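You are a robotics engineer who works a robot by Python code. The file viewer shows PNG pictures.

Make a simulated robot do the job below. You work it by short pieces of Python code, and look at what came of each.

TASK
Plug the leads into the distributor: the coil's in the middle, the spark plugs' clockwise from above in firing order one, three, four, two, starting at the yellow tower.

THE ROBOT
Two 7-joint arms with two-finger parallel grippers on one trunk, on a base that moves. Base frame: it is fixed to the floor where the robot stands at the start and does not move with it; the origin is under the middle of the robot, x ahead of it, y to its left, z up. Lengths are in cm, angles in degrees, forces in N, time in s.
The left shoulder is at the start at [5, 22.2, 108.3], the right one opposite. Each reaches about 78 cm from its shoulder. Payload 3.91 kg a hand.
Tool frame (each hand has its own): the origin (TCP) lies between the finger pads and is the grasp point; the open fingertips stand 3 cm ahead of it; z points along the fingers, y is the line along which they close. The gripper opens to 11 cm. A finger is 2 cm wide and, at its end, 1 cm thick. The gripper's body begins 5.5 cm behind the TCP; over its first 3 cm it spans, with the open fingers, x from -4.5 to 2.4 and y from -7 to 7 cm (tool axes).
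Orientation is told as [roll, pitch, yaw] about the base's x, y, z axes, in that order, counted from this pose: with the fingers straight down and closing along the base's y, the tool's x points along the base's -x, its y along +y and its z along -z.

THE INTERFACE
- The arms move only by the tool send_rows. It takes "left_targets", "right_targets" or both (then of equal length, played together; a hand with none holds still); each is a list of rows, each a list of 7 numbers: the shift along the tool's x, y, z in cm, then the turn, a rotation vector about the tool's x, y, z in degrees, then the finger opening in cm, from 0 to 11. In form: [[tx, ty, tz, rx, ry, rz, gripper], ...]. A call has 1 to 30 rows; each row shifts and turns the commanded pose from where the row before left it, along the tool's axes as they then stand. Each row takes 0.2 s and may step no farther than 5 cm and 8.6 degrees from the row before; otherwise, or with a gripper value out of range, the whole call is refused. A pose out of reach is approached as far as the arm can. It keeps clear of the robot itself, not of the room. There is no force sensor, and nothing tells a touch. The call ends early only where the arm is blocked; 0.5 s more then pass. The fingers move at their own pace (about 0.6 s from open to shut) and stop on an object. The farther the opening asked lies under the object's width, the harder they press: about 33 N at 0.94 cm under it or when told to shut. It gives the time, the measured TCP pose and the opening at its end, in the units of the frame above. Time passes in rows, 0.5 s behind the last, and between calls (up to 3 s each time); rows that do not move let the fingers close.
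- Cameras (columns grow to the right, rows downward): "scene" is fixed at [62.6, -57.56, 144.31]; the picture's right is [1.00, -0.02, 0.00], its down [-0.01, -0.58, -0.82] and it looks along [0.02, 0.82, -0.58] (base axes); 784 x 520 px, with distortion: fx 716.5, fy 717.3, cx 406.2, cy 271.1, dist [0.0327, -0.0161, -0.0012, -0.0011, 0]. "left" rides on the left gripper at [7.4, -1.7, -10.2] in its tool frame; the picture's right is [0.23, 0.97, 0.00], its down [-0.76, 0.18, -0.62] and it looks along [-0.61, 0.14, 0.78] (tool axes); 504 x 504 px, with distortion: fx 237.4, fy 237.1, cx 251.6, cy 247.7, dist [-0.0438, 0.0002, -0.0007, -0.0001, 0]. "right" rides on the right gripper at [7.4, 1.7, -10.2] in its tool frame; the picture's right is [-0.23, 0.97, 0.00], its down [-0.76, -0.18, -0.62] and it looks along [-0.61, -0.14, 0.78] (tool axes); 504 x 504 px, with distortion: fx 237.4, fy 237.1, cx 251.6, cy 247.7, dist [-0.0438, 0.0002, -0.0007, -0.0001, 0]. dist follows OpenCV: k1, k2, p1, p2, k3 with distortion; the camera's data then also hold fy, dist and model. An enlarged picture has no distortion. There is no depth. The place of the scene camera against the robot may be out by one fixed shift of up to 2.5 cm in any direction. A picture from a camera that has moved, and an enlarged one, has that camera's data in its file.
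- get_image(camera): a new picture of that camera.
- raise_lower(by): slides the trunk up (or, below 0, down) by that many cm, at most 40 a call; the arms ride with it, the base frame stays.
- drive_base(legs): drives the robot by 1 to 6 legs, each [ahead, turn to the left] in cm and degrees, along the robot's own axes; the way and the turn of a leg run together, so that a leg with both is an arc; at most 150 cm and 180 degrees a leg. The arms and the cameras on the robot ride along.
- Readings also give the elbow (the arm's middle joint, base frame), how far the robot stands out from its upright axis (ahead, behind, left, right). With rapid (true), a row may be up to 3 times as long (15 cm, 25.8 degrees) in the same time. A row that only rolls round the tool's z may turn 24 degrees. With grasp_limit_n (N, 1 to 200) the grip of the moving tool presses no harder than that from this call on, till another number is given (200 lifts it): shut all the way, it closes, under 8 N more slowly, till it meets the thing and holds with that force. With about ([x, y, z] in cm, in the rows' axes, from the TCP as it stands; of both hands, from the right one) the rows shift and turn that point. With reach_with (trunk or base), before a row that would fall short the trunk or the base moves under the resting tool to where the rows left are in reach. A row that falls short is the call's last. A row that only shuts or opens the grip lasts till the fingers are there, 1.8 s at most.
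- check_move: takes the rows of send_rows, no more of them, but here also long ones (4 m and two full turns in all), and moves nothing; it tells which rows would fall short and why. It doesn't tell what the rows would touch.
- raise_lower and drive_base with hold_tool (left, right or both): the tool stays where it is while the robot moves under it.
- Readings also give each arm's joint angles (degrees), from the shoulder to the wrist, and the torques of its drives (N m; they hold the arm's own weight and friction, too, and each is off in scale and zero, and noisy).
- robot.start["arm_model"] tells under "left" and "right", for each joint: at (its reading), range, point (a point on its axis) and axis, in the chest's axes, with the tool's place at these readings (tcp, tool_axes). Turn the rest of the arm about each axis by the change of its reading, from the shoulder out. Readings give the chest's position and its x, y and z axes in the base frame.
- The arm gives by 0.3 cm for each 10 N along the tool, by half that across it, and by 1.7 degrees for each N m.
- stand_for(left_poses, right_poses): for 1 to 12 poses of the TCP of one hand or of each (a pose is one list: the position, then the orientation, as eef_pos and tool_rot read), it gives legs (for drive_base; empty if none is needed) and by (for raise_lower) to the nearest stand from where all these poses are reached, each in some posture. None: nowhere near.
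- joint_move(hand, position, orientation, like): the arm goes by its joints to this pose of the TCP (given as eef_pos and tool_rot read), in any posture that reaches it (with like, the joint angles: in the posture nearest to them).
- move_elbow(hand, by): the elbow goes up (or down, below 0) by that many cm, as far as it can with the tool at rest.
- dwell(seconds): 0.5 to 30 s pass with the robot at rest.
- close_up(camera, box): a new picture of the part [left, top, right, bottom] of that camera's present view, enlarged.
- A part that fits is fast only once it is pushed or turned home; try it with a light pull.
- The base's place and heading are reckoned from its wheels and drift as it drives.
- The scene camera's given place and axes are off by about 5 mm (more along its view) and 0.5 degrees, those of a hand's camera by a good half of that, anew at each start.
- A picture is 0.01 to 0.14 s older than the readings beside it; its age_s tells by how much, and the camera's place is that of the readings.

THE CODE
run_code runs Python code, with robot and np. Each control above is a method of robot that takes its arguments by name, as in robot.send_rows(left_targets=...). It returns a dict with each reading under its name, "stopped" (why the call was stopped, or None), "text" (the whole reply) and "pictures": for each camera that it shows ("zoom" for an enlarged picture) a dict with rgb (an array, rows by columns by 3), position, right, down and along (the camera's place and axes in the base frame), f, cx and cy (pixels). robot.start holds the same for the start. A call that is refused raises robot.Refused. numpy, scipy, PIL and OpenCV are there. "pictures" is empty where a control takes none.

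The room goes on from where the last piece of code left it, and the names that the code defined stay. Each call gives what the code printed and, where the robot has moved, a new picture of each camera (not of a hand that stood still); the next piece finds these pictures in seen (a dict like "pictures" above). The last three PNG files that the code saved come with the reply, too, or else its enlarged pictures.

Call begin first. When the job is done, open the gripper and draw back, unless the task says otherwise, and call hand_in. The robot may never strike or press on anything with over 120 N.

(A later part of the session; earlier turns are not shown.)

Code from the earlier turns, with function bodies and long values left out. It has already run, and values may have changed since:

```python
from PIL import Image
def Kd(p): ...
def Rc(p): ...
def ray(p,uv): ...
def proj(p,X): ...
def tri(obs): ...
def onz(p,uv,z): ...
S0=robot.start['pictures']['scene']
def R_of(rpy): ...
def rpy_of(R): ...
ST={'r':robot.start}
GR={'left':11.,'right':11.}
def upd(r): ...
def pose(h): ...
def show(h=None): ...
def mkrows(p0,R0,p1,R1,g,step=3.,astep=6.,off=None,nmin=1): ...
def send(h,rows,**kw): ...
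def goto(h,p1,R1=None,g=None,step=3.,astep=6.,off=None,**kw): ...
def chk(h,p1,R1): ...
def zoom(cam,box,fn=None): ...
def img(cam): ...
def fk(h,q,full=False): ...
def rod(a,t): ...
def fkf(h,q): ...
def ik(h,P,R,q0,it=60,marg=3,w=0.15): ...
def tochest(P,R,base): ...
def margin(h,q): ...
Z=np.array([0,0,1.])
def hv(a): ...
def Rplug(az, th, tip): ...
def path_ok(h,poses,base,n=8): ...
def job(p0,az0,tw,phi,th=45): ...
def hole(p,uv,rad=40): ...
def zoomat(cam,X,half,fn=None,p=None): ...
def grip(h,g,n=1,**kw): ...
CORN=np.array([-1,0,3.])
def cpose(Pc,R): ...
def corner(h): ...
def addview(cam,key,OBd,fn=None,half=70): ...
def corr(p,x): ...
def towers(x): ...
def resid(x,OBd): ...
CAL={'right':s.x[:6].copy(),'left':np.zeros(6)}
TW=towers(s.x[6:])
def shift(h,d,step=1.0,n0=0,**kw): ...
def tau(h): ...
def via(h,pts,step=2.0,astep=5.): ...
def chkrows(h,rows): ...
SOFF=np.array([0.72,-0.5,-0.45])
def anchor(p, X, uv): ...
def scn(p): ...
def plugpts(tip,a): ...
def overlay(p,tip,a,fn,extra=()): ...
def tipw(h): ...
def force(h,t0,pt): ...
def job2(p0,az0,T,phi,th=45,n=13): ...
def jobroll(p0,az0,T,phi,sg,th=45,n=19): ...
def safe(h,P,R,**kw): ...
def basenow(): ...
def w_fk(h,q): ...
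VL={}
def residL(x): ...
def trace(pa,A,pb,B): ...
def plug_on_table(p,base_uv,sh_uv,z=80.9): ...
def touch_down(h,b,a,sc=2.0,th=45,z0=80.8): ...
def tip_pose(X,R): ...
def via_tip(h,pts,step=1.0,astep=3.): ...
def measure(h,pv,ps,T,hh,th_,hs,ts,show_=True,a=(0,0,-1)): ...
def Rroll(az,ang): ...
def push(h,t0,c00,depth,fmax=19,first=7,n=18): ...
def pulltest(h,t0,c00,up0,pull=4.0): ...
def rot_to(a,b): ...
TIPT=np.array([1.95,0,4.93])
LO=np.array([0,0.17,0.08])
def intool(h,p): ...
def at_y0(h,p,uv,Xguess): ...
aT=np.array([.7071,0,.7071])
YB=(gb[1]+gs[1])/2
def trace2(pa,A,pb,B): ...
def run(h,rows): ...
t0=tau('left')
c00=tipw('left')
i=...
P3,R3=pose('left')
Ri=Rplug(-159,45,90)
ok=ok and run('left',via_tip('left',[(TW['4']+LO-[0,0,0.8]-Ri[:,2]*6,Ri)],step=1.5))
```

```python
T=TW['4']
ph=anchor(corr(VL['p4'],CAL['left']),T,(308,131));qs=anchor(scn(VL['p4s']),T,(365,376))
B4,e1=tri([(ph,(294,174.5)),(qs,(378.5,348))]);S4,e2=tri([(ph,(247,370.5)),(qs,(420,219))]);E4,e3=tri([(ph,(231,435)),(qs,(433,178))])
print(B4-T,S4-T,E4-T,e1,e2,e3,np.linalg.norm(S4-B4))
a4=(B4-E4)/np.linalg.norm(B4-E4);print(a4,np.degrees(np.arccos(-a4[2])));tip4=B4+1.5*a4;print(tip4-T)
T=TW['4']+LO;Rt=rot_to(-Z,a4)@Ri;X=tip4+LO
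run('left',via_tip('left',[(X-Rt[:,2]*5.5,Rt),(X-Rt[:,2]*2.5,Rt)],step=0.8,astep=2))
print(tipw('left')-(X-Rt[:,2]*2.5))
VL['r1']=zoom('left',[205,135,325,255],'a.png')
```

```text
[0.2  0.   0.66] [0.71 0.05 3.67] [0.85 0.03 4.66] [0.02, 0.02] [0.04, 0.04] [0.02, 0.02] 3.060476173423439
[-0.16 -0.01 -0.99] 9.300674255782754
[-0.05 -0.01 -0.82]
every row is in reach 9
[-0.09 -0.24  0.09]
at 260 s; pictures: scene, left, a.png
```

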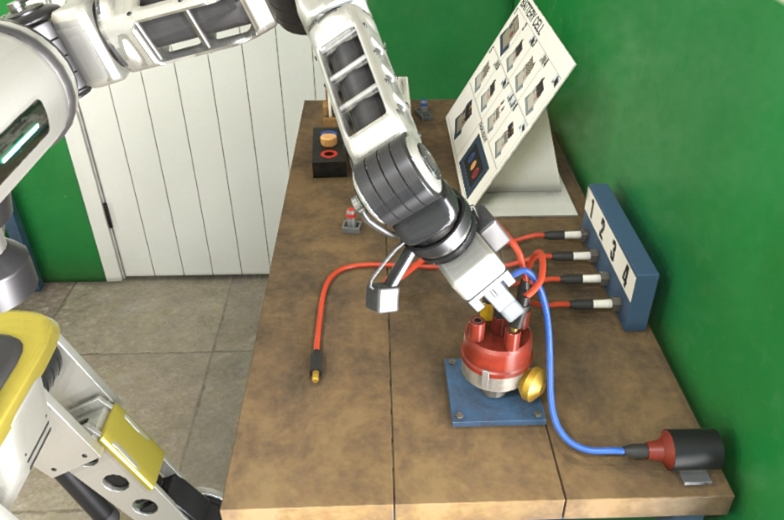

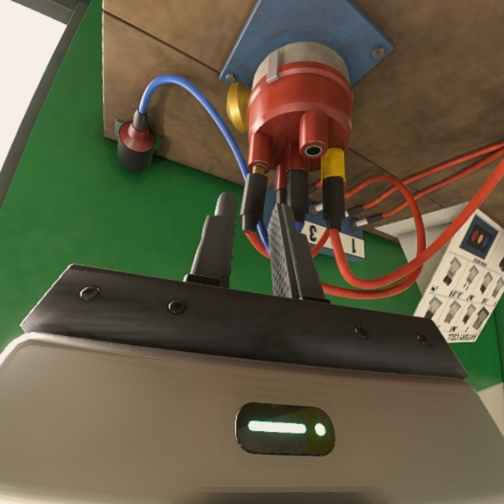

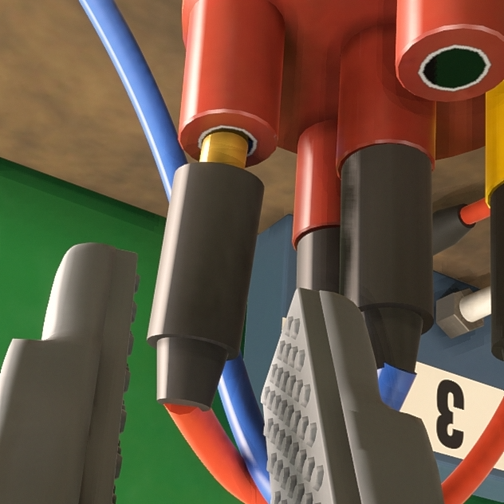

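```python
p,R=pose('left')
Bt=at_y0('left',VL['r1'],(219.5,176.5),R.T@(B4+LO-p));St=at_y0('left',VL['r1'],(193.5,347.5),R.T@(S4+LO-p));print(Bt,St)
dy=(Bt[1]*0.35+St[1]*0.65)-YB;mv=Bt-(TIPT-1.5*aT);mv[1]=dy;print(mv)
shift('left',R@np.array([mv[0],mv[1],0]),step=0.5);t0=tau('left')
shift('left',R@np.array([0,0,mv[2]]),step=0.5);f=force('left',t0,CORN);print(f)
VL['r2']=zoom('left',[200,145,310,255],'a.png')
if np.linalg.norm(f)<5:
    grip('left',1.75,2);grip('left',0.0,3);print(ST['r']['left_finger_gap'],force('left',t0,CORN))
    p,R=pose('left');X=tipw('left');Rn=rot_to(a4,-Z)@R
    send('left',via_tip('left',[(X+[0.03,0.01,-0.05],Rn)],step=0.3,astep=1.5));show('left')
    VL['r3']=zoom('left',[200,145,310,255],'b.png')
    VL['r3s']=zoomat('scene',TW['4']+[0,1,3]-SOFF,44,'c.png');print(tipw('left')-T)
```

```text
[0.88 0.16 6.58] [-1.33  0.21  4.43]
[-0.01  0.1   2.71]
[ 0.19 -0.05 -0.38]
1.42 [-0.25  0.41 -0.07]
left [74.63, 2.72, 96.17] [-0.1, -45.1, 20.8] gap 1.42 q [104.6, 4.1, -120.7, 90.2, -119.8, 75.6, -63.5] elb [54.87, 22.5, 122.8] tau [18.67, 0.53, 5.07, -0.56, -0.26, 0.3, 0.02]
t 266.1 base [20.99, -0.42, 0.0] chest [20.65, -0.11, 116.41] out [57.2, 29.3, 29.3, 58.2]
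[ 0.01 -0.02 -0.96]
at 266 s; pictures: scene, left, a.png, b.png, c.png
```

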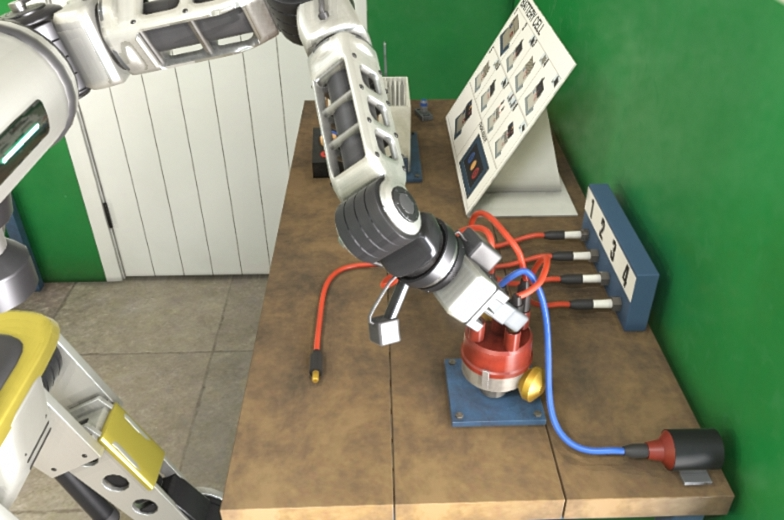

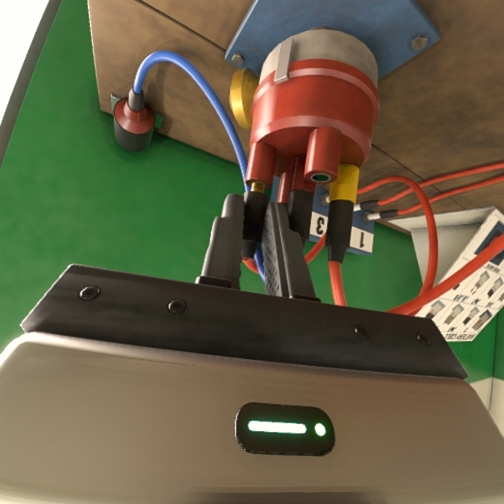

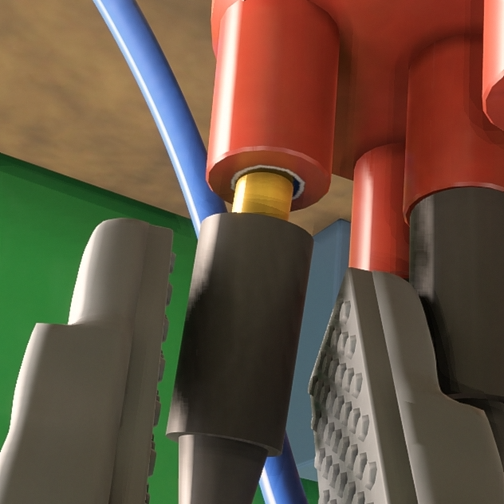

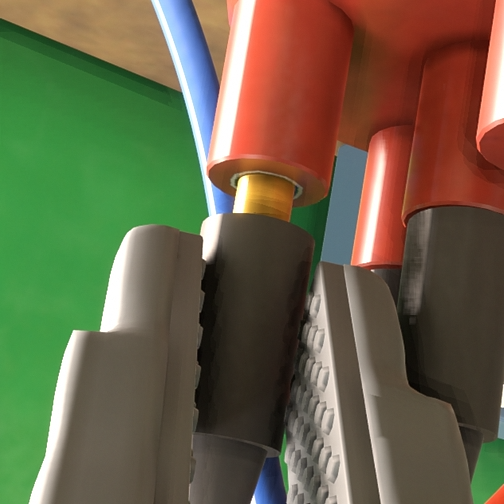

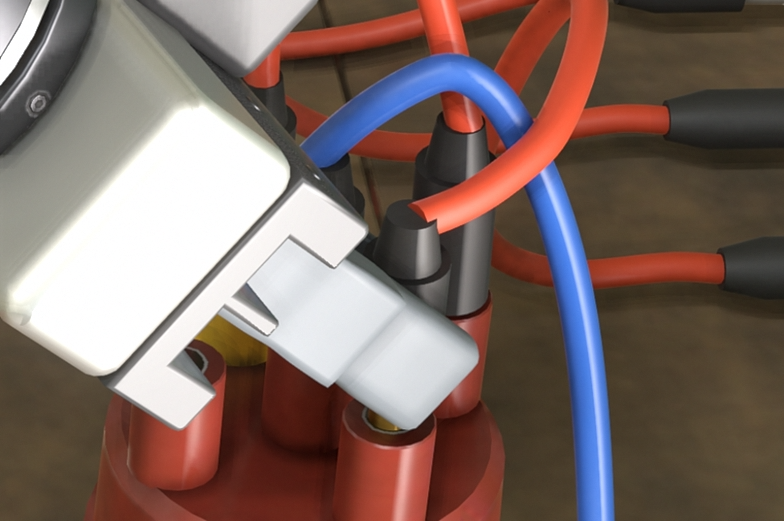

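```python
t0=tau('left');c00=tipw('left')
for i in range(11):
    shift('left',[0,0,-0.22]);f=force('left',t0,TIPT);d=tipw('left')-c00;print(d,f,ST['r']['left_tool_rot'])
    if np.linalg.norm(f)>21:break
N4=i+1
VL['r7']=zoom('left',[200,145,310,255],'a.png')
VL['r7s']=zoomat('scene',TW['4']+[0,1,2]-SOFF,44,'b.png')
```

```text
[-0.01  0.   -0.02] [ 4.42  0.75 -6.77] [-0.2, -45.1, 20.8]
[-0.05  0.03 -0.26] [ 4.53  1.27 -8.72] [-0.2, -45.2, 20.9]
[ 0.04 -0.03 -0.29] [  5.6    1.33 -12.64] [-0.3, -45.5, 20.9]
[-0.01  0.06 -0.35] [  5.98   1.3  -15.2 ] [-0.4, -45.6, 21.0]
[-0.03  0.06 -0.4 ] [  6.45   1.3  -17.55] [-0.3, -45.6, 21.0]
[-0.01 -0.11 -0.75] [  4.47   1.6  -15.12] [-0.4, -45.7, 21.0]
[-0.   -0.12 -0.76] [  5.92   1.96 -20.28] [-0.6, -45.8, 21.0]
at 269 s; pictures: scene, left, a.png, b.png
```

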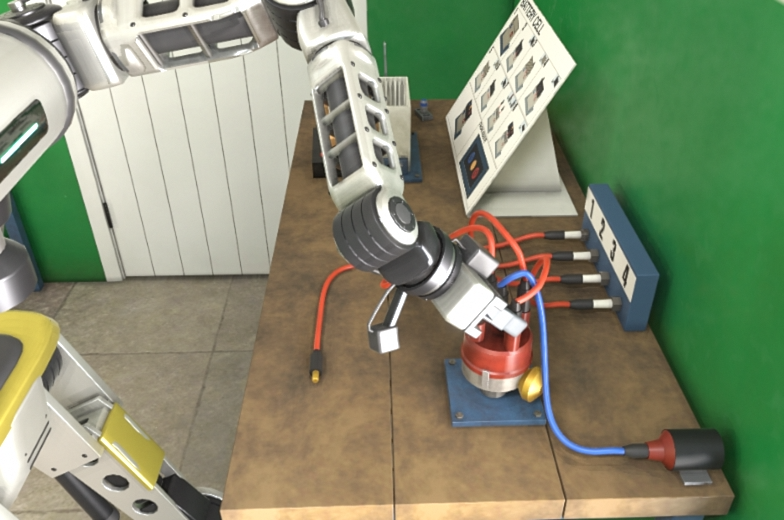

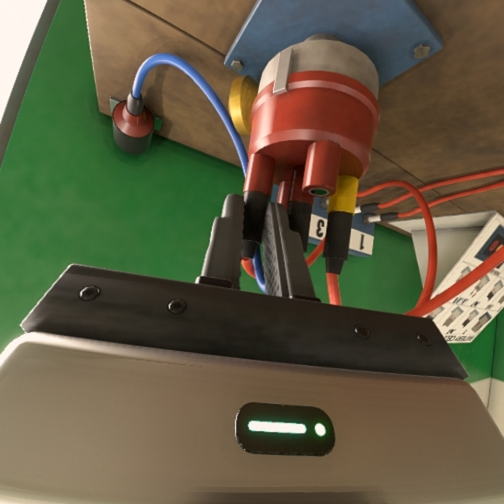

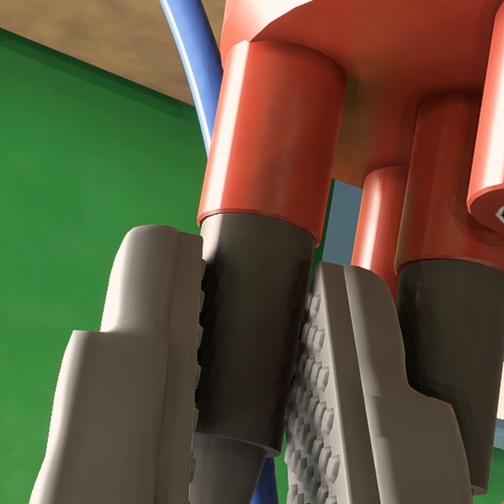

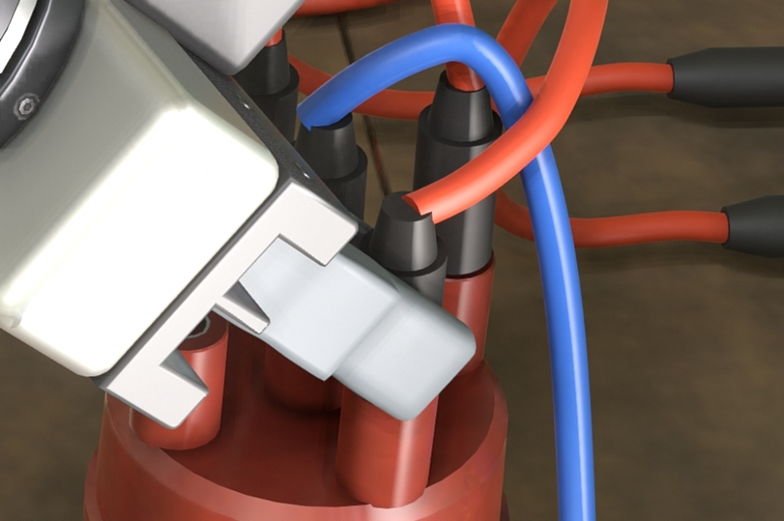

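```python
pulltest('left',t0,c00,0.5,pull=2.5)
grip('left',1.95,3);P4,R4=pose('left');print(P4,ST['r']['left_finger_gap'],force('left',t0,TIPT))
VL['r8']=zoom('left',[200,145,310,255],'c.png')
shift('left',-R4[:,2]*3,step=0.6);shift('left',-R4[:,2]*6,step=2);show('left')
VL['k1']=zoomat('scene',TW['c']+[0,2,2]-SOFF,55,'a.png')
VL['k2']=zoomat('left',TW['c']+[0,0,1],60,'b.png')
```

```text
[-0.   -0.11 -0.76] [ 3.1   0.35 -9.73]
[-0.02 -0.12 -0.77] [ 1.71  0.59 -4.96]
[-0.01 -0.12 -0.77] [ 0.97  0.98 -2.53]
[-0.01 -0.12 -0.77] [ 0.52  1.31 -0.61]
[-0.02 -0.1  -0.77] [0.03 2.34 0.44]
[ 0.2  -0.02 -0.75] [-1.11  1.83  5.84]
back [ 0.19 -0.04 -0.75] [0.07 2.69 0.42]
[74.61  2.94 95.41] 1.92 [ 2.62 -0.34 -0.14]
left [68.72, 0.6, 101.86] [-0.1, -45.1, 20.8] gap 1.92 q [112.2, 3.5, -113.9, 101.4, -112.7, 85.3, -58.9] elb [53.48, 22.11, 127.03] tau [17.21, 0.81, 5.5, -1.69, -0.54, 0.3, -0.02]
t 275.7 base [20.99, -0.42, 0.0] chest [20.88, -0.07, 116.28] out [51.2, 29.3, 29.3, 58.2]
at 276 s; pictures: scene, left, c.png, a.png, b.png
```

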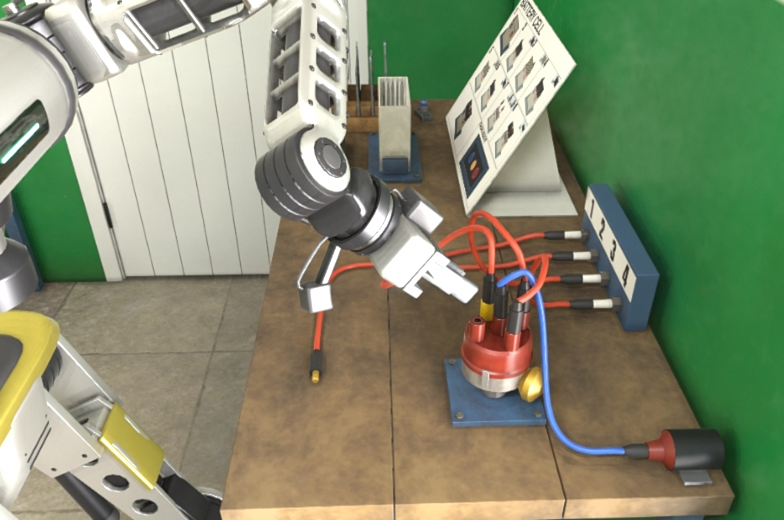

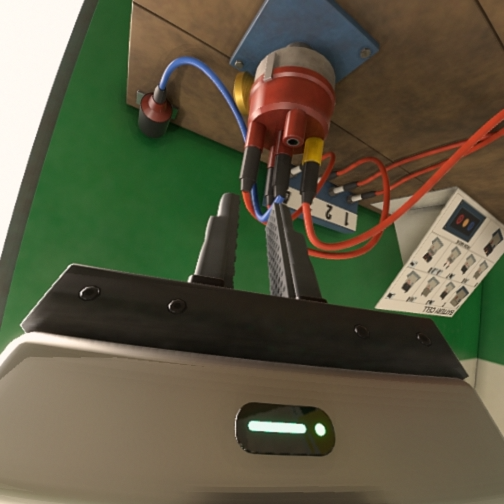

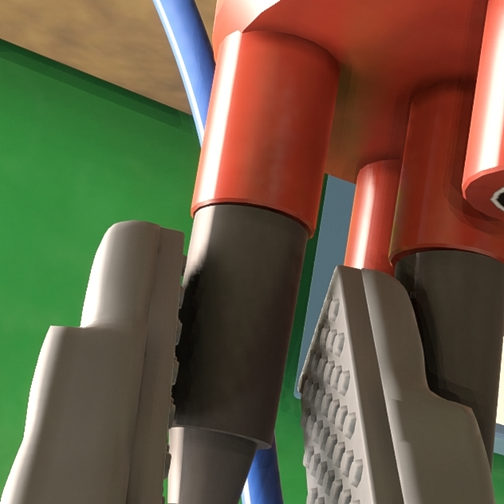

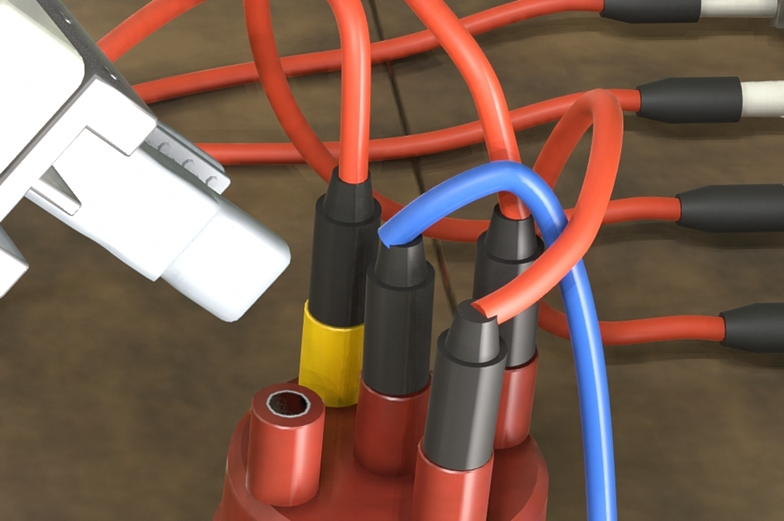

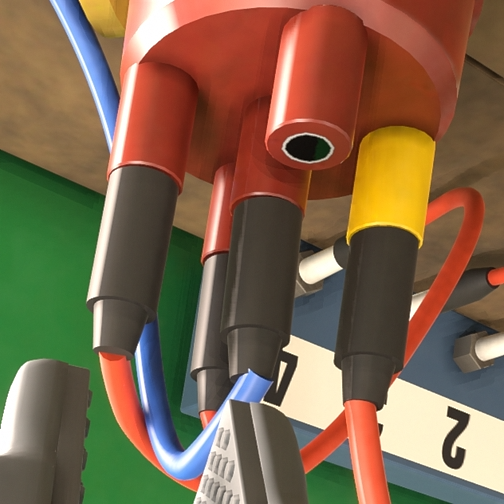

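```python
GR['left']=3.4
Rg=Rplug(-91,45,0);Pc=np.array([53.4,11.5,80.2])
ok=run('left',via('left',[([63,2,103],Rplug(-145,45,70)),([55,9,97],Rplug(-100,45,15)),(Pc+[0,0,11],Rg)],step=3,astep=6))
ok=ok and run('left',via('left',[(Pc+[0,0,4.5],Rg)],step=2))
show('left');print(corner('left'))
VL['g1']=zoomat('left',Pc+[0,0,2],60,'a.png')
```

```text
every row is in reach 20
every row is in reach 4
left [53.43, 13.04, 87.53] [0.1, 44.7, 89.2] gap 3.41 q [70.9, 66.5, -100.9, 121.7, -74.5, 36.4, -55.3] elb [38.51, 48.92, 111.32] tau [10.74, 1.07, 5.09, 1.36, 0.22, -0.56, 0.01]
t 281.3 base [20.99, -0.42, 0.0] chest [20.62, -0.05, 116.11] out [38.4, 29.3, 55.2, 58.2]
[53.41 11.64 84.69]
at 281 s; pictures: scene, left, a.png
```

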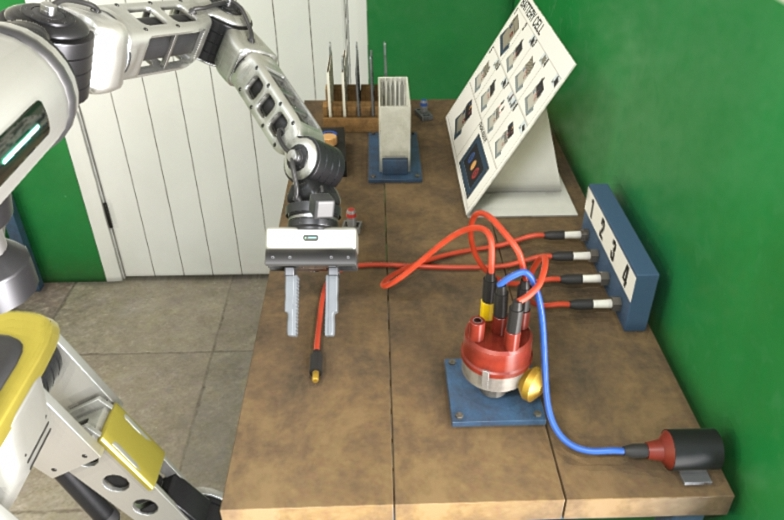

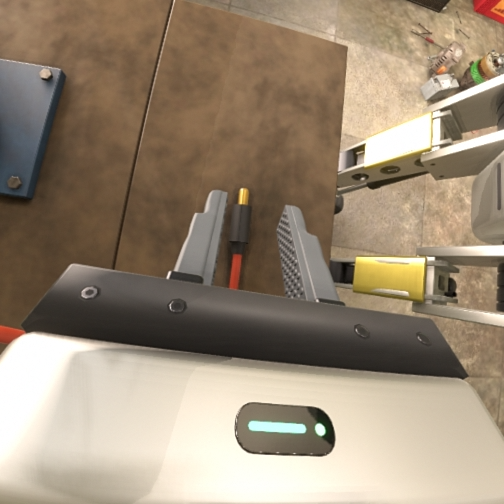

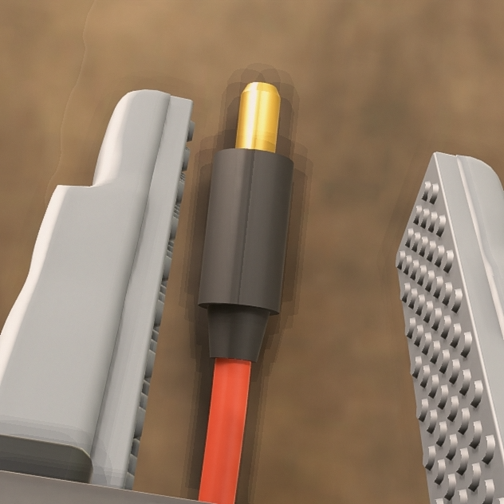

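```python
b,a=plug_on_table(corr(VL['g1'],CAL['left']),(253.5,157),(238.5,309.5))
Rg=Rplug(np.degrees(np.arctan2(a[1],a[0])),45,0);Pc=b-a*2.0;Pc[2]=81.4
goto('left',cpose(Pc,Rg),Rg,off=CORN,step=1);Pc[2]=80.5
goto('left',cpose(Pc,Rg),Rg,off=CORN,step=1);t0=tau('left');print(corner('left'),Pc)
for i in range(6):
    shift('left',[0,0,-0.14]);f=force('left',t0,CORN);c=corner('left');print(c,f)
    if f[2]<-2.5 and c[2]<80.25:break
VL['g2']=zoom('left',[200,145,310,255],'a.png')
```

```text
base [53.63  9.39 80.9 ] len 3.0680693467112694 az -86.85579585999136
[53.61 11.27 80.5 ] [53.52 11.38 80.5 ]
[53.49 11.3  80.46] [-0.15  0.12  0.24]
[53.56 11.33 80.28] [-0.35  0.27  0.63]
[53.66 11.27 80.05] [-0.65  1.42  1.74]
[53.73 11.31 80.06] [-1.    1.9   2.38]
[53.73 11.31 80.05] [ 0.11 -0.89 -2.52]
at 285 s; pictures: scene, left, a.png
```

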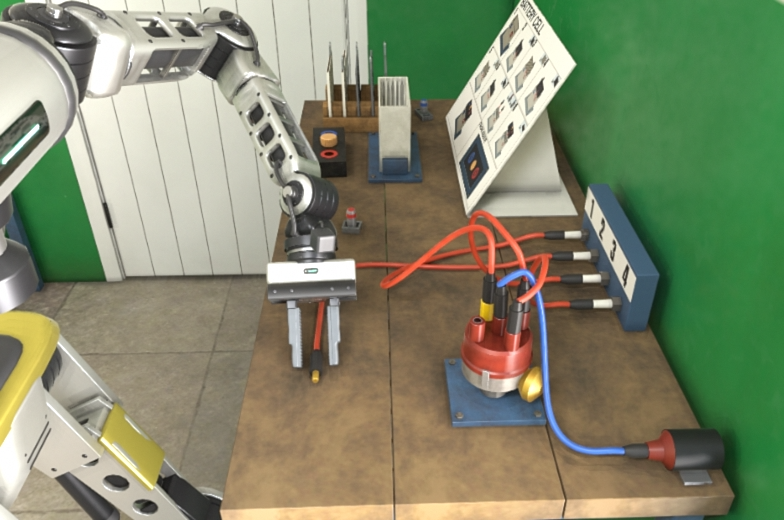

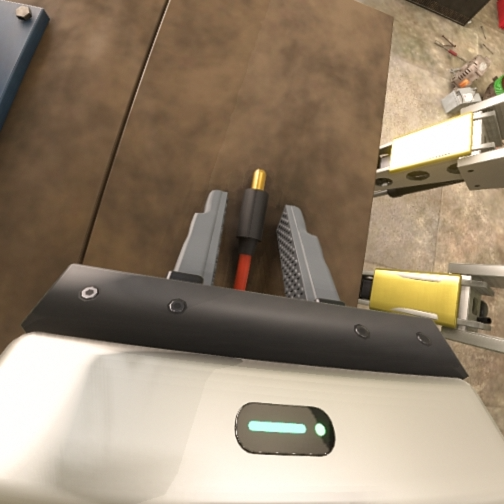

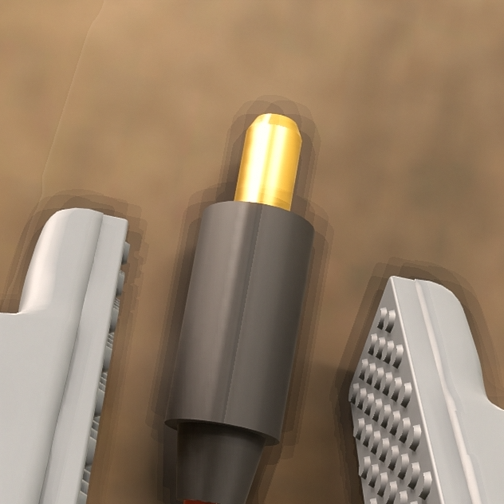

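```python
shift('left',[-0.03,0.05,0.3]);print(corner('left'))
grip('left',2.0,2);grip('left',0.0,3);show('left')
VL['g3']=zoom('left',[200,145,310,255],'a.png')
Rg=pose('left')[1];TIPT=np.array([1.95,0,4.93])
run('left',via('left',[([54.5,11.3,85],Rg),([59,9,92],Rplug(-100,45,25)),([65,5.5,97],Rplug(-125,45,60))],step=1.5,astep=4))
show('left')
VL['g4']=zoom('left',[200,145,310,255],'b.png')
VL['k1']=zoomat('scene',TW['c']+[-4,8,0]-SOFF,110,'c.png')
```

```text
[53.54 11.3  80.16]
left [53.45, 12.73, 82.99] [-0.5, 45.3, 93.1] gap 1.43 q [64.7, 63.8, -103.3, 117.9, -80.2, 27.6, -53.5] elb [39.28, 47.93, 109.48] tau [10.81, 1.97, 4.82, 1.88, 0.25, -0.45, -0.01]
t 287.8 base [20.99, -0.42, 0.0] chest [20.61, -0.06, 116.12] out [38.1, 29.3, 54.6, 58.2]
every row is in reach 23
left [63.83, 3.91, 99.75] [0.1, -15.1, 54.8] gap 1.43 q [105.1, 13.9, -104.3, 96.9, -87.1, 88.8, -44.3] elb [54.04, 27.44, 123.81] tau [18.93, -0.08, 5.86, -0.93, -0.37, 0.05, -0.01]
t 293.0 base [20.99, -0.41, 0.0] chest [20.81, 0.05, 116.32] out [48.4, 29.3, 33.3, 58.1]
at 293 s; pictures: scene, left, a.png, b.png, c.png
```

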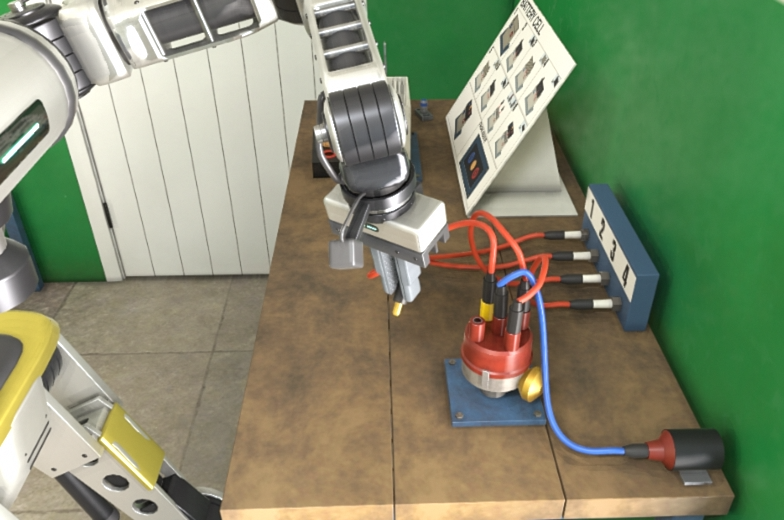

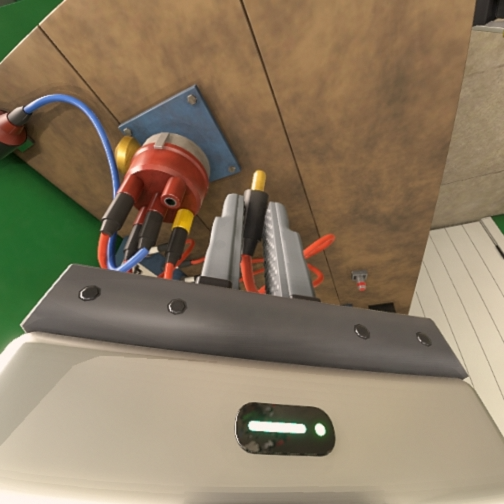

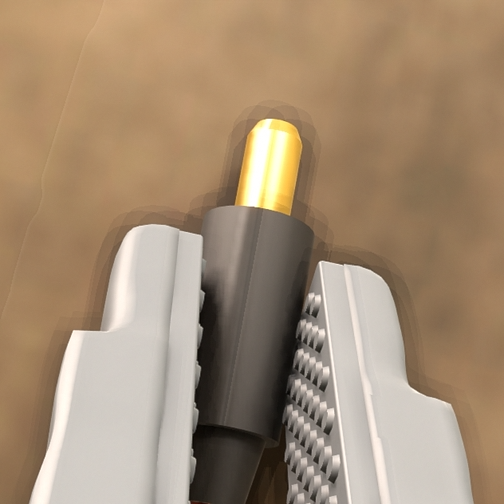

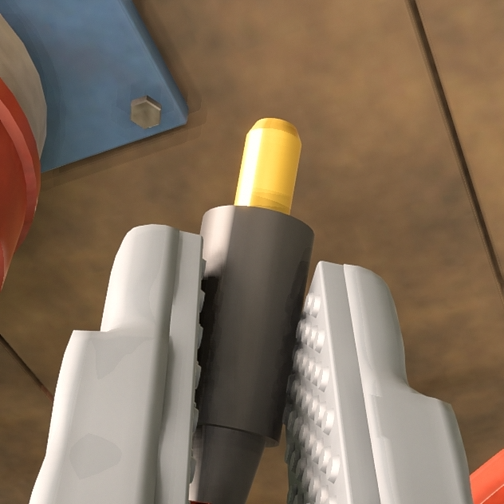

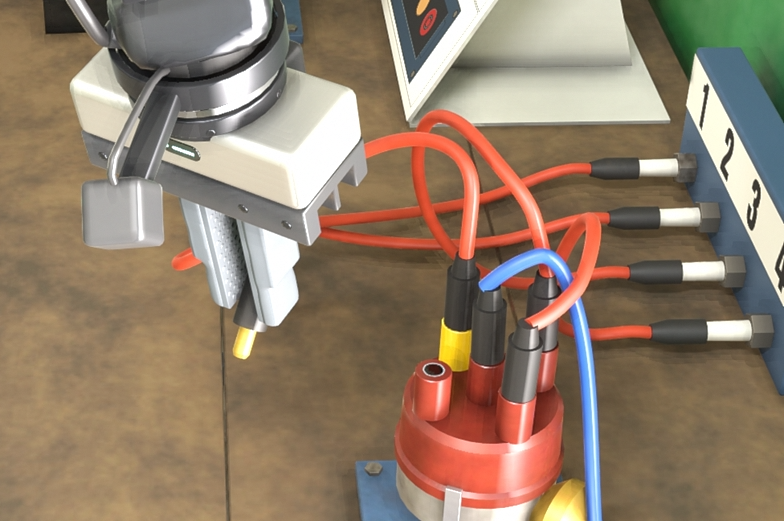

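```python
T=TW['2']+LO;Ri=Rplug(-155,45,90)
run('left',via_tip('left',[(T+[-3.5,-1.0,2.2],Ri),(T+[-0.2,-0.1,1.0],Ri)],step=0.8,astep=3))
show('left');print(tipw('left')-T)
VL['h1']=zoomat('left',T+[0,0,1.5],50,'a.png')
VL['h1s']=zoomat('scene',T+[1,0,2.5]-SOFF,44,'b.png')
```

```text
every row is in reach 20
left [70.88, 4.15, 97.94] [0.0, -44.9, 25.1] gap 1.43 q [108.0, 6.3, -119.1, 99.4, -116.8, 82.5, -56.7] elb [54.28, 23.62, 124.57] tau [18.11, 1.02, 5.12, -1.47, -0.76, 0.21, -0.05]
t 298.1 base [20.99, -0.42, 0.0] chest [20.81, 0.03, 116.32] out [53.4, 29.3, 29.8, 58.2]
[-0.09 -0.13  0.81]
at 298 s; pictures: scene, left, a.png, b.png
```

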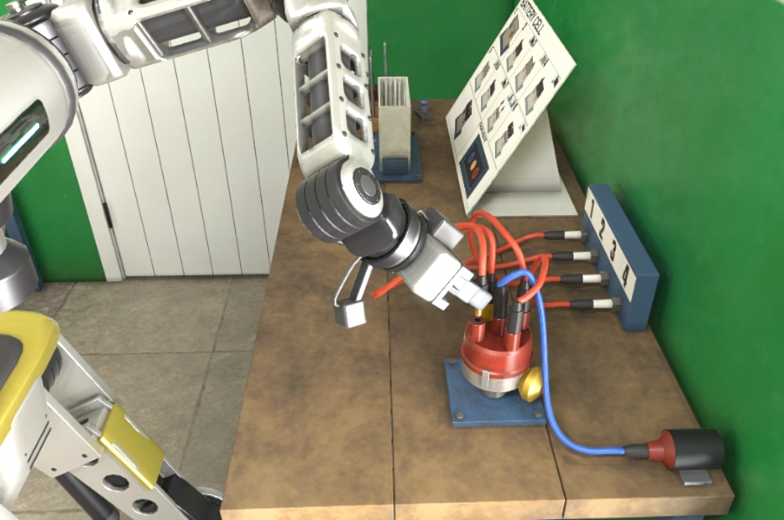

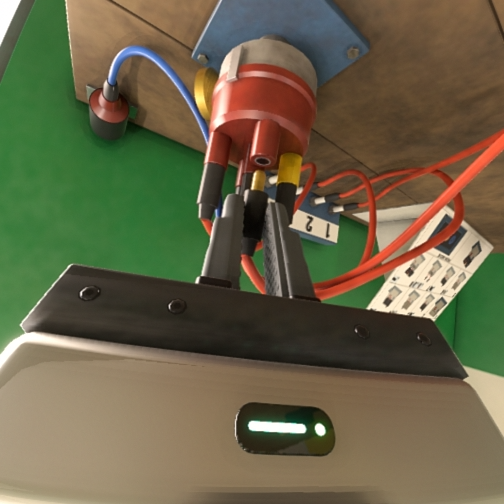

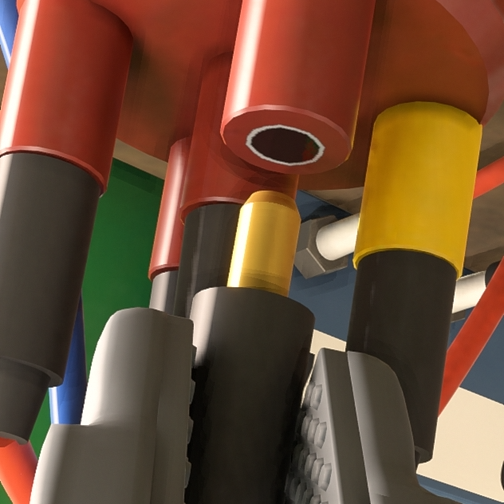

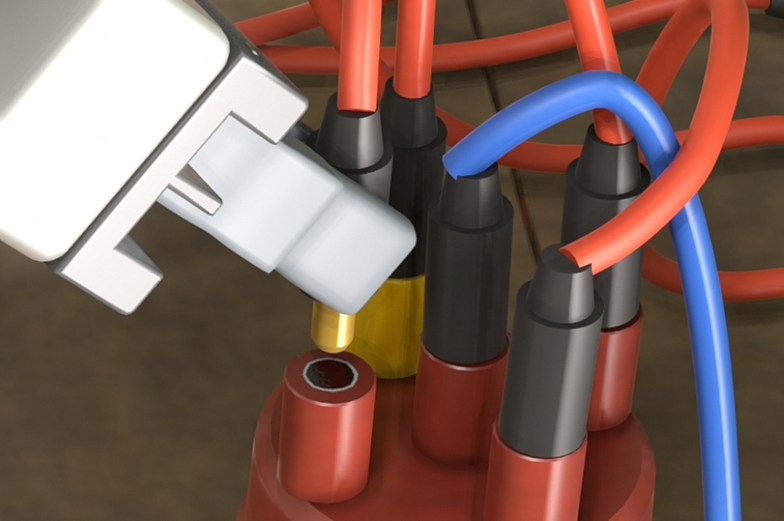

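```python
tip=measure('left',VL['h1'],VL['h1s'],T,(284.5,145),(271.5,196),(330,374),(332,344),show_=False)
overlay(anchor(scn(VL['h1s']),T,(330,374)),tip,[0,0,-1],'c.png',[T])
d=T+[0,0,0.35]-tip;shift('left',d,step=0.3)
VL['h2']=zoom('left',[215,135,305,225],'a.png')
VL['h2s']=zoomat('scene',T+[1,0,2.5]-SOFF,44,'b.png');print(tipw('left')-T)
```

```text
hole pred [277. 143.] [331. 365.]
tip-hole [-0.01 -0.07  0.77] [0.02, 0.02]
[-0.11 -0.19  0.52]
at 299 s; pictures: scene, left, c.png, a.png, b.png
```

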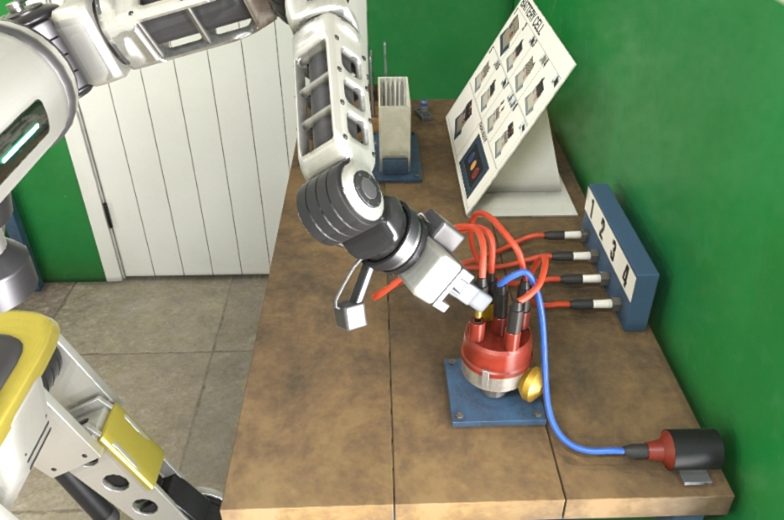

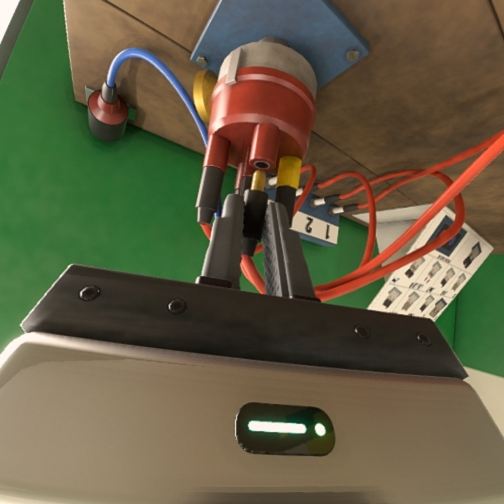

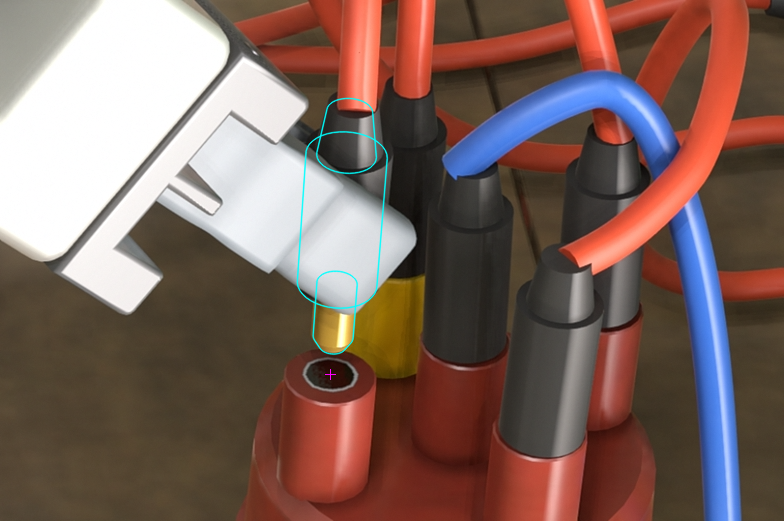

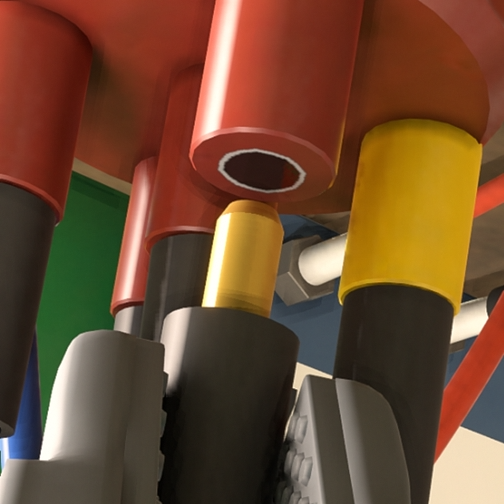

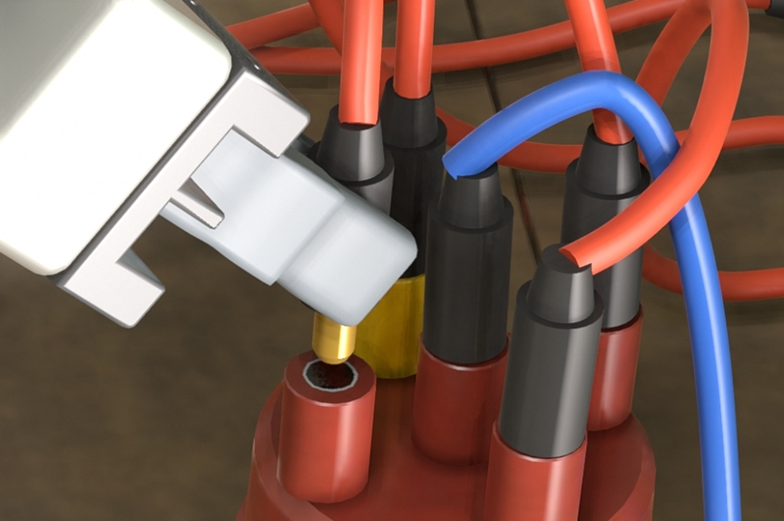

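```python
tip=measure('left',VL['h2'],VL['h2s'],T,(262,171),(250.5,206),(330,374),(332.5,356),show_=False)
t0=tau('left');c00=tipw('left');hov=tip[2]-T[2]
shift('left',[T[0]-tip[0],T[1]-tip[1],-0.3]);print(tipw('left')-c00,force('left',t0,TIPT))
push('left',t0,c00,hov+1.5,fmax=20)
VL['h3']=zoom('left',[215,135,305,225],'a.png')
VL['h3s']=zoomat('scene',T+[1,0,2]-SOFF,44,'b.png')
```

```text
hole pred [251. 166.] [331. 365.]
tip-hole [ 0.01 -0.06  0.48] [0.01, 0.01]
[-0.03  0.27 -0.28] [-0.51 -0.11  0.87]
[ 0.05  0.29 -0.71] [-0.37  0.07  0.37] [0.0, -44.9, 25.1]
[ 0.07  0.23 -0.75] [ 0.43  0.7  -0.97] [0.0, -44.9, 25.1]
[ 0.04  0.15 -0.95] [ 0.24  2.26 -1.68] [-0.3, -44.9, 25.1]
[ 0.04  0.06 -1.14] [ 0.9   2.75 -4.77] [-0.4, -45.1, 25.3]
[ 0.07  0.19 -1.47] [ 1.34  2.2  -3.77] [-0.3, -44.9, 25.2]
[ 0.07  0.2  -1.51] [ 0.92  2.56 -6.74] [-0.4, -45.1, 25.4]
[-0.02  0.14 -1.53] [  3.46   2.5  -11.38] [-0.3, -45.3, 25.3]
[ 0.1   0.15 -1.71] [  2.28   2.58 -14.6 ] [-0.4, -45.5, 25.3]
[ 0.04 -0.05 -2.16] [  3.5    2.04 -13.15] [-0.3, -45.4, 25.2]
[ 0.05 -0.05 -2.16] [  5.66   2.32 -19.42] [-0.3, -45.7, 25.3]
at 304 s; pictures: scene, left, a.png, b.png
```

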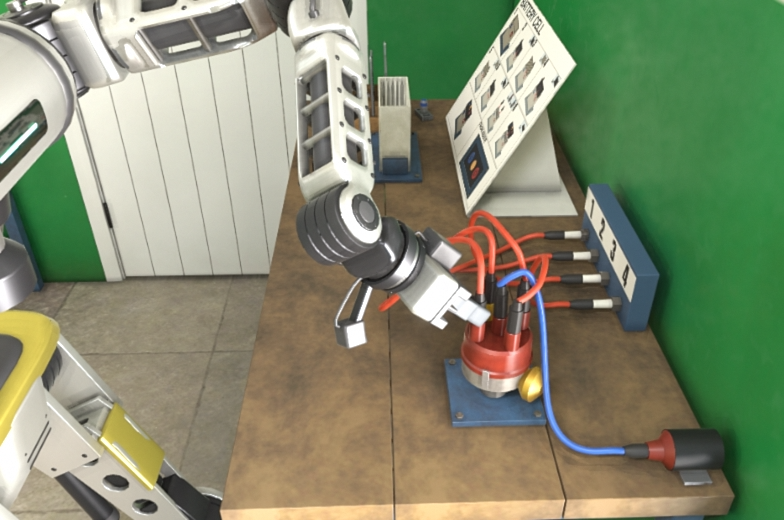

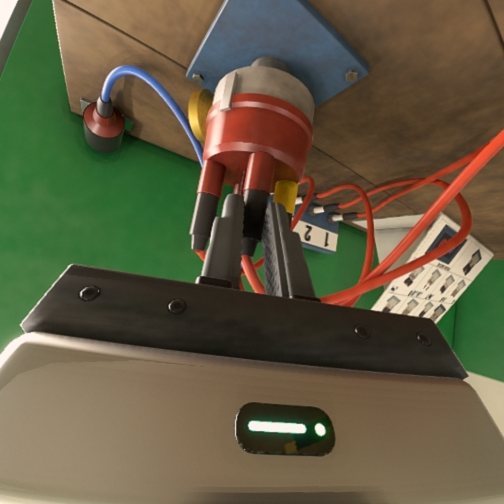

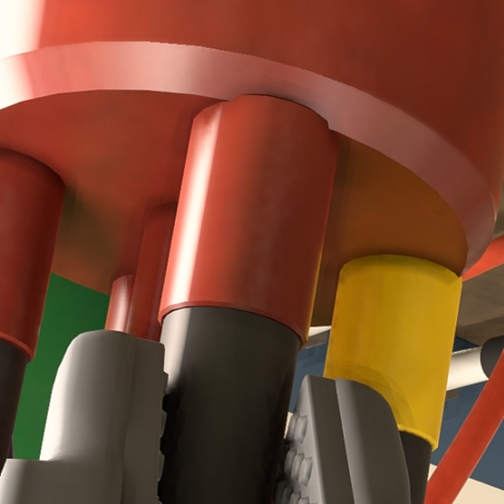

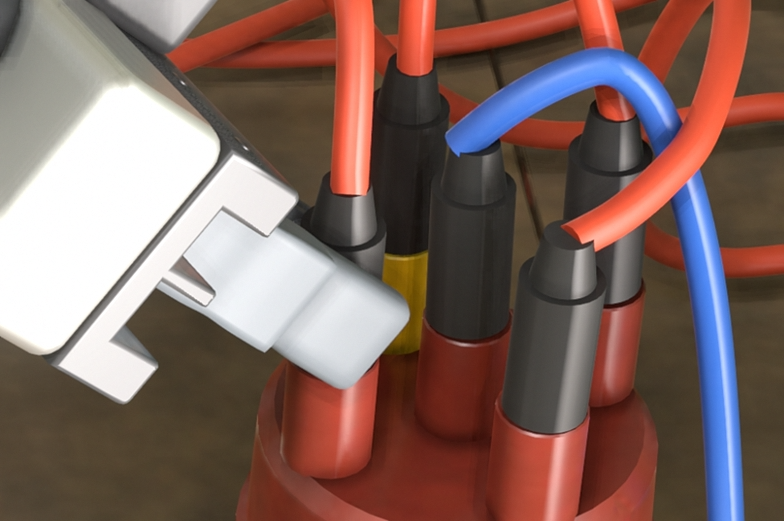

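```python
pulltest('left',t0,c00,0.45,pull=3.5)
grip('left',2.3,3);P2,R2=pose('left');print(P2,ST['r']['left_finger_gap'],force('left',t0,TIPT))
shift('left',-R2[:,2]*3,step=0.6);shift('left',-R2[:,2]*5,step=1.5);show('left')
VL['f1']=zoomat('left',TW['c']+[0,0,1],55,'a.png')
shift('left',-R2[:,2]*4+[0,0,3],step=2)
VL['f2']=zoomat('scene',TW['c']+[0,0,1]-SOFF,44,'b.png')
VL['f3']=zoomat('scene',TW['c']+[2,10,-2]-SOFF,115,'c.png')
```

```text
[ 0.03 -0.04 -2.17] [ 0.3   1.44 -5.51]
[ 0.02 -0.04 -2.16] [-0.19  1.48 -3.21]
[ 0.03 -0.04 -2.17] [-0.72  1.42 -0.91]
[ 0.02 -0.06 -2.16] [-1.05  1.55  1.35]
[ 0.03 -0.04 -2.15] [-1.48  1.61  3.85]
back [ 0.03 -0.05 -2.15] [-0.96  2.79  0.44]
[70.98  4.33 95.59] 2.32 [-1.29 -0.04  1.02]
left [65.88, 2.07, 101.24] [0.3, -45.1, 24.7] gap 2.32 q [112.2, 4.0, -113.6, 106.7, -111.3, 89.9, -51.9] elb [53.79, 22.3, 126.86] tau [16.58, 1.74, 5.03, -1.4, -0.56, 0.32, -0.02]
t 310.1 base [20.99, -0.42, 0.0] chest [20.8, -0.16, 116.34] out [48.6, 29.3, 29.3, 58.2]
at 311 s; pictures: scene, left, a.png, b.png, c.png
```

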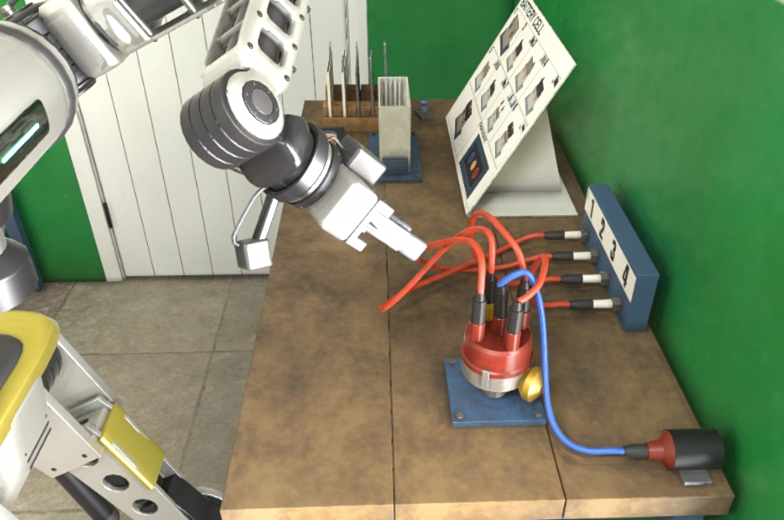

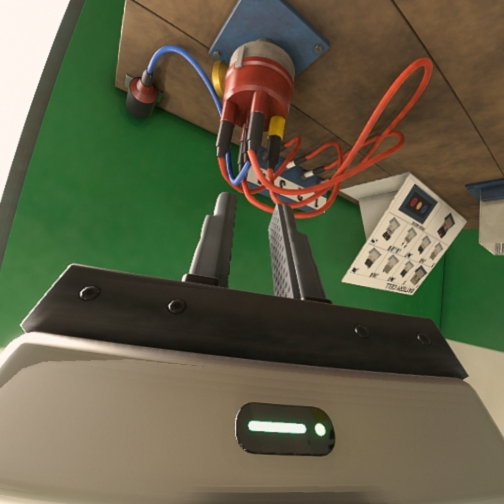

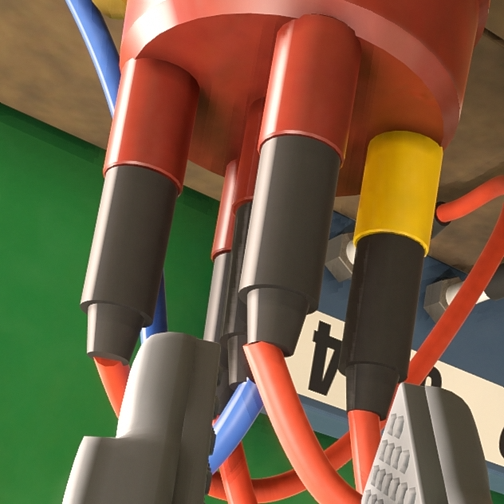

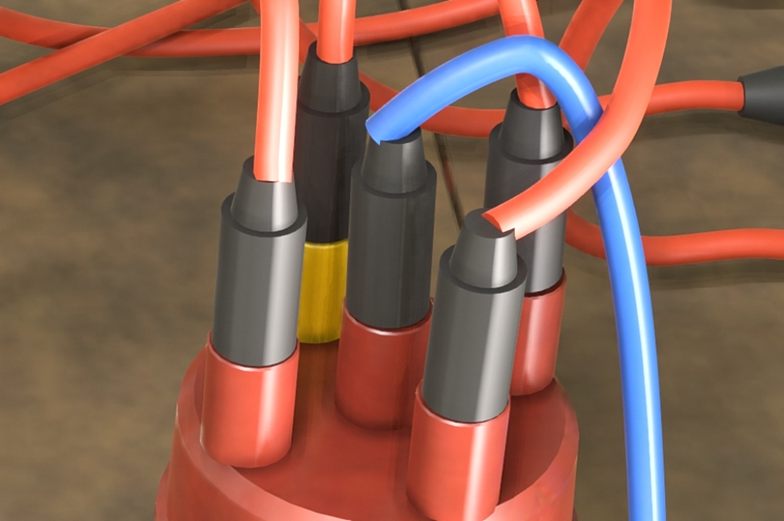

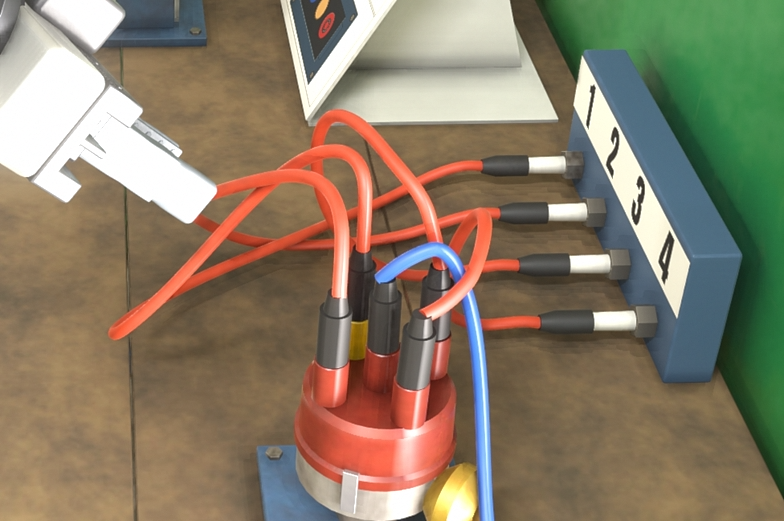

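```python
safe('left',[58,6,112],[0,-15,10])
safe('left',[55,16,116],[0,-5,0])
grip('left',11.0,4);grip('right',11.0,4)
upd(robot.dwell(seconds=5));show()
VL['f4']=zoomat('scene',TW['c']+[0,0,1]-SOFF,44,'a.png')
VL['f5']=zoomat('left',TW['c']+[0,10,-3],80,'b.png')
a_=S0['rgb'].astype(int);b_=img('scene')['rgb'].astype(int)
Image.fromarray(np.clip(np.abs(a_-b_)*3,0,255).astype(np.uint8)).save('c.png')
```

```text
left [54.78, 15.98, 116.16] [0.1, -4.8, 0.4] gap 10.98 q [120.4, 46.4, -85.6, 117.2, -63.4, 101.8, -105.4] elb [44.59, 42.25, 127.61] tau [13.07, -1.86, 4.94, -1.99, -0.08, -0.14, -0.01]
right [50.1, -39.99, 86.07] [-0.1, 0.1, -0.1] gap 10.98 q [101.6, 93.0, -125.4, 121.4, -103.7, 70.1, -148.9] elb [25.92, -52.29, 115.16] tau [4.22, -2.78, 3.8, -0.1, -0.02, -0.07, -0.02]
t 322.1 base [20.99, -0.42, 0.0] chest [20.76, -0.05, 116.35] out [38.2, 29.3, 48.4, 58.2]
at 322 s; pictures: scene, right, left, a.png, b.png, c.png
```

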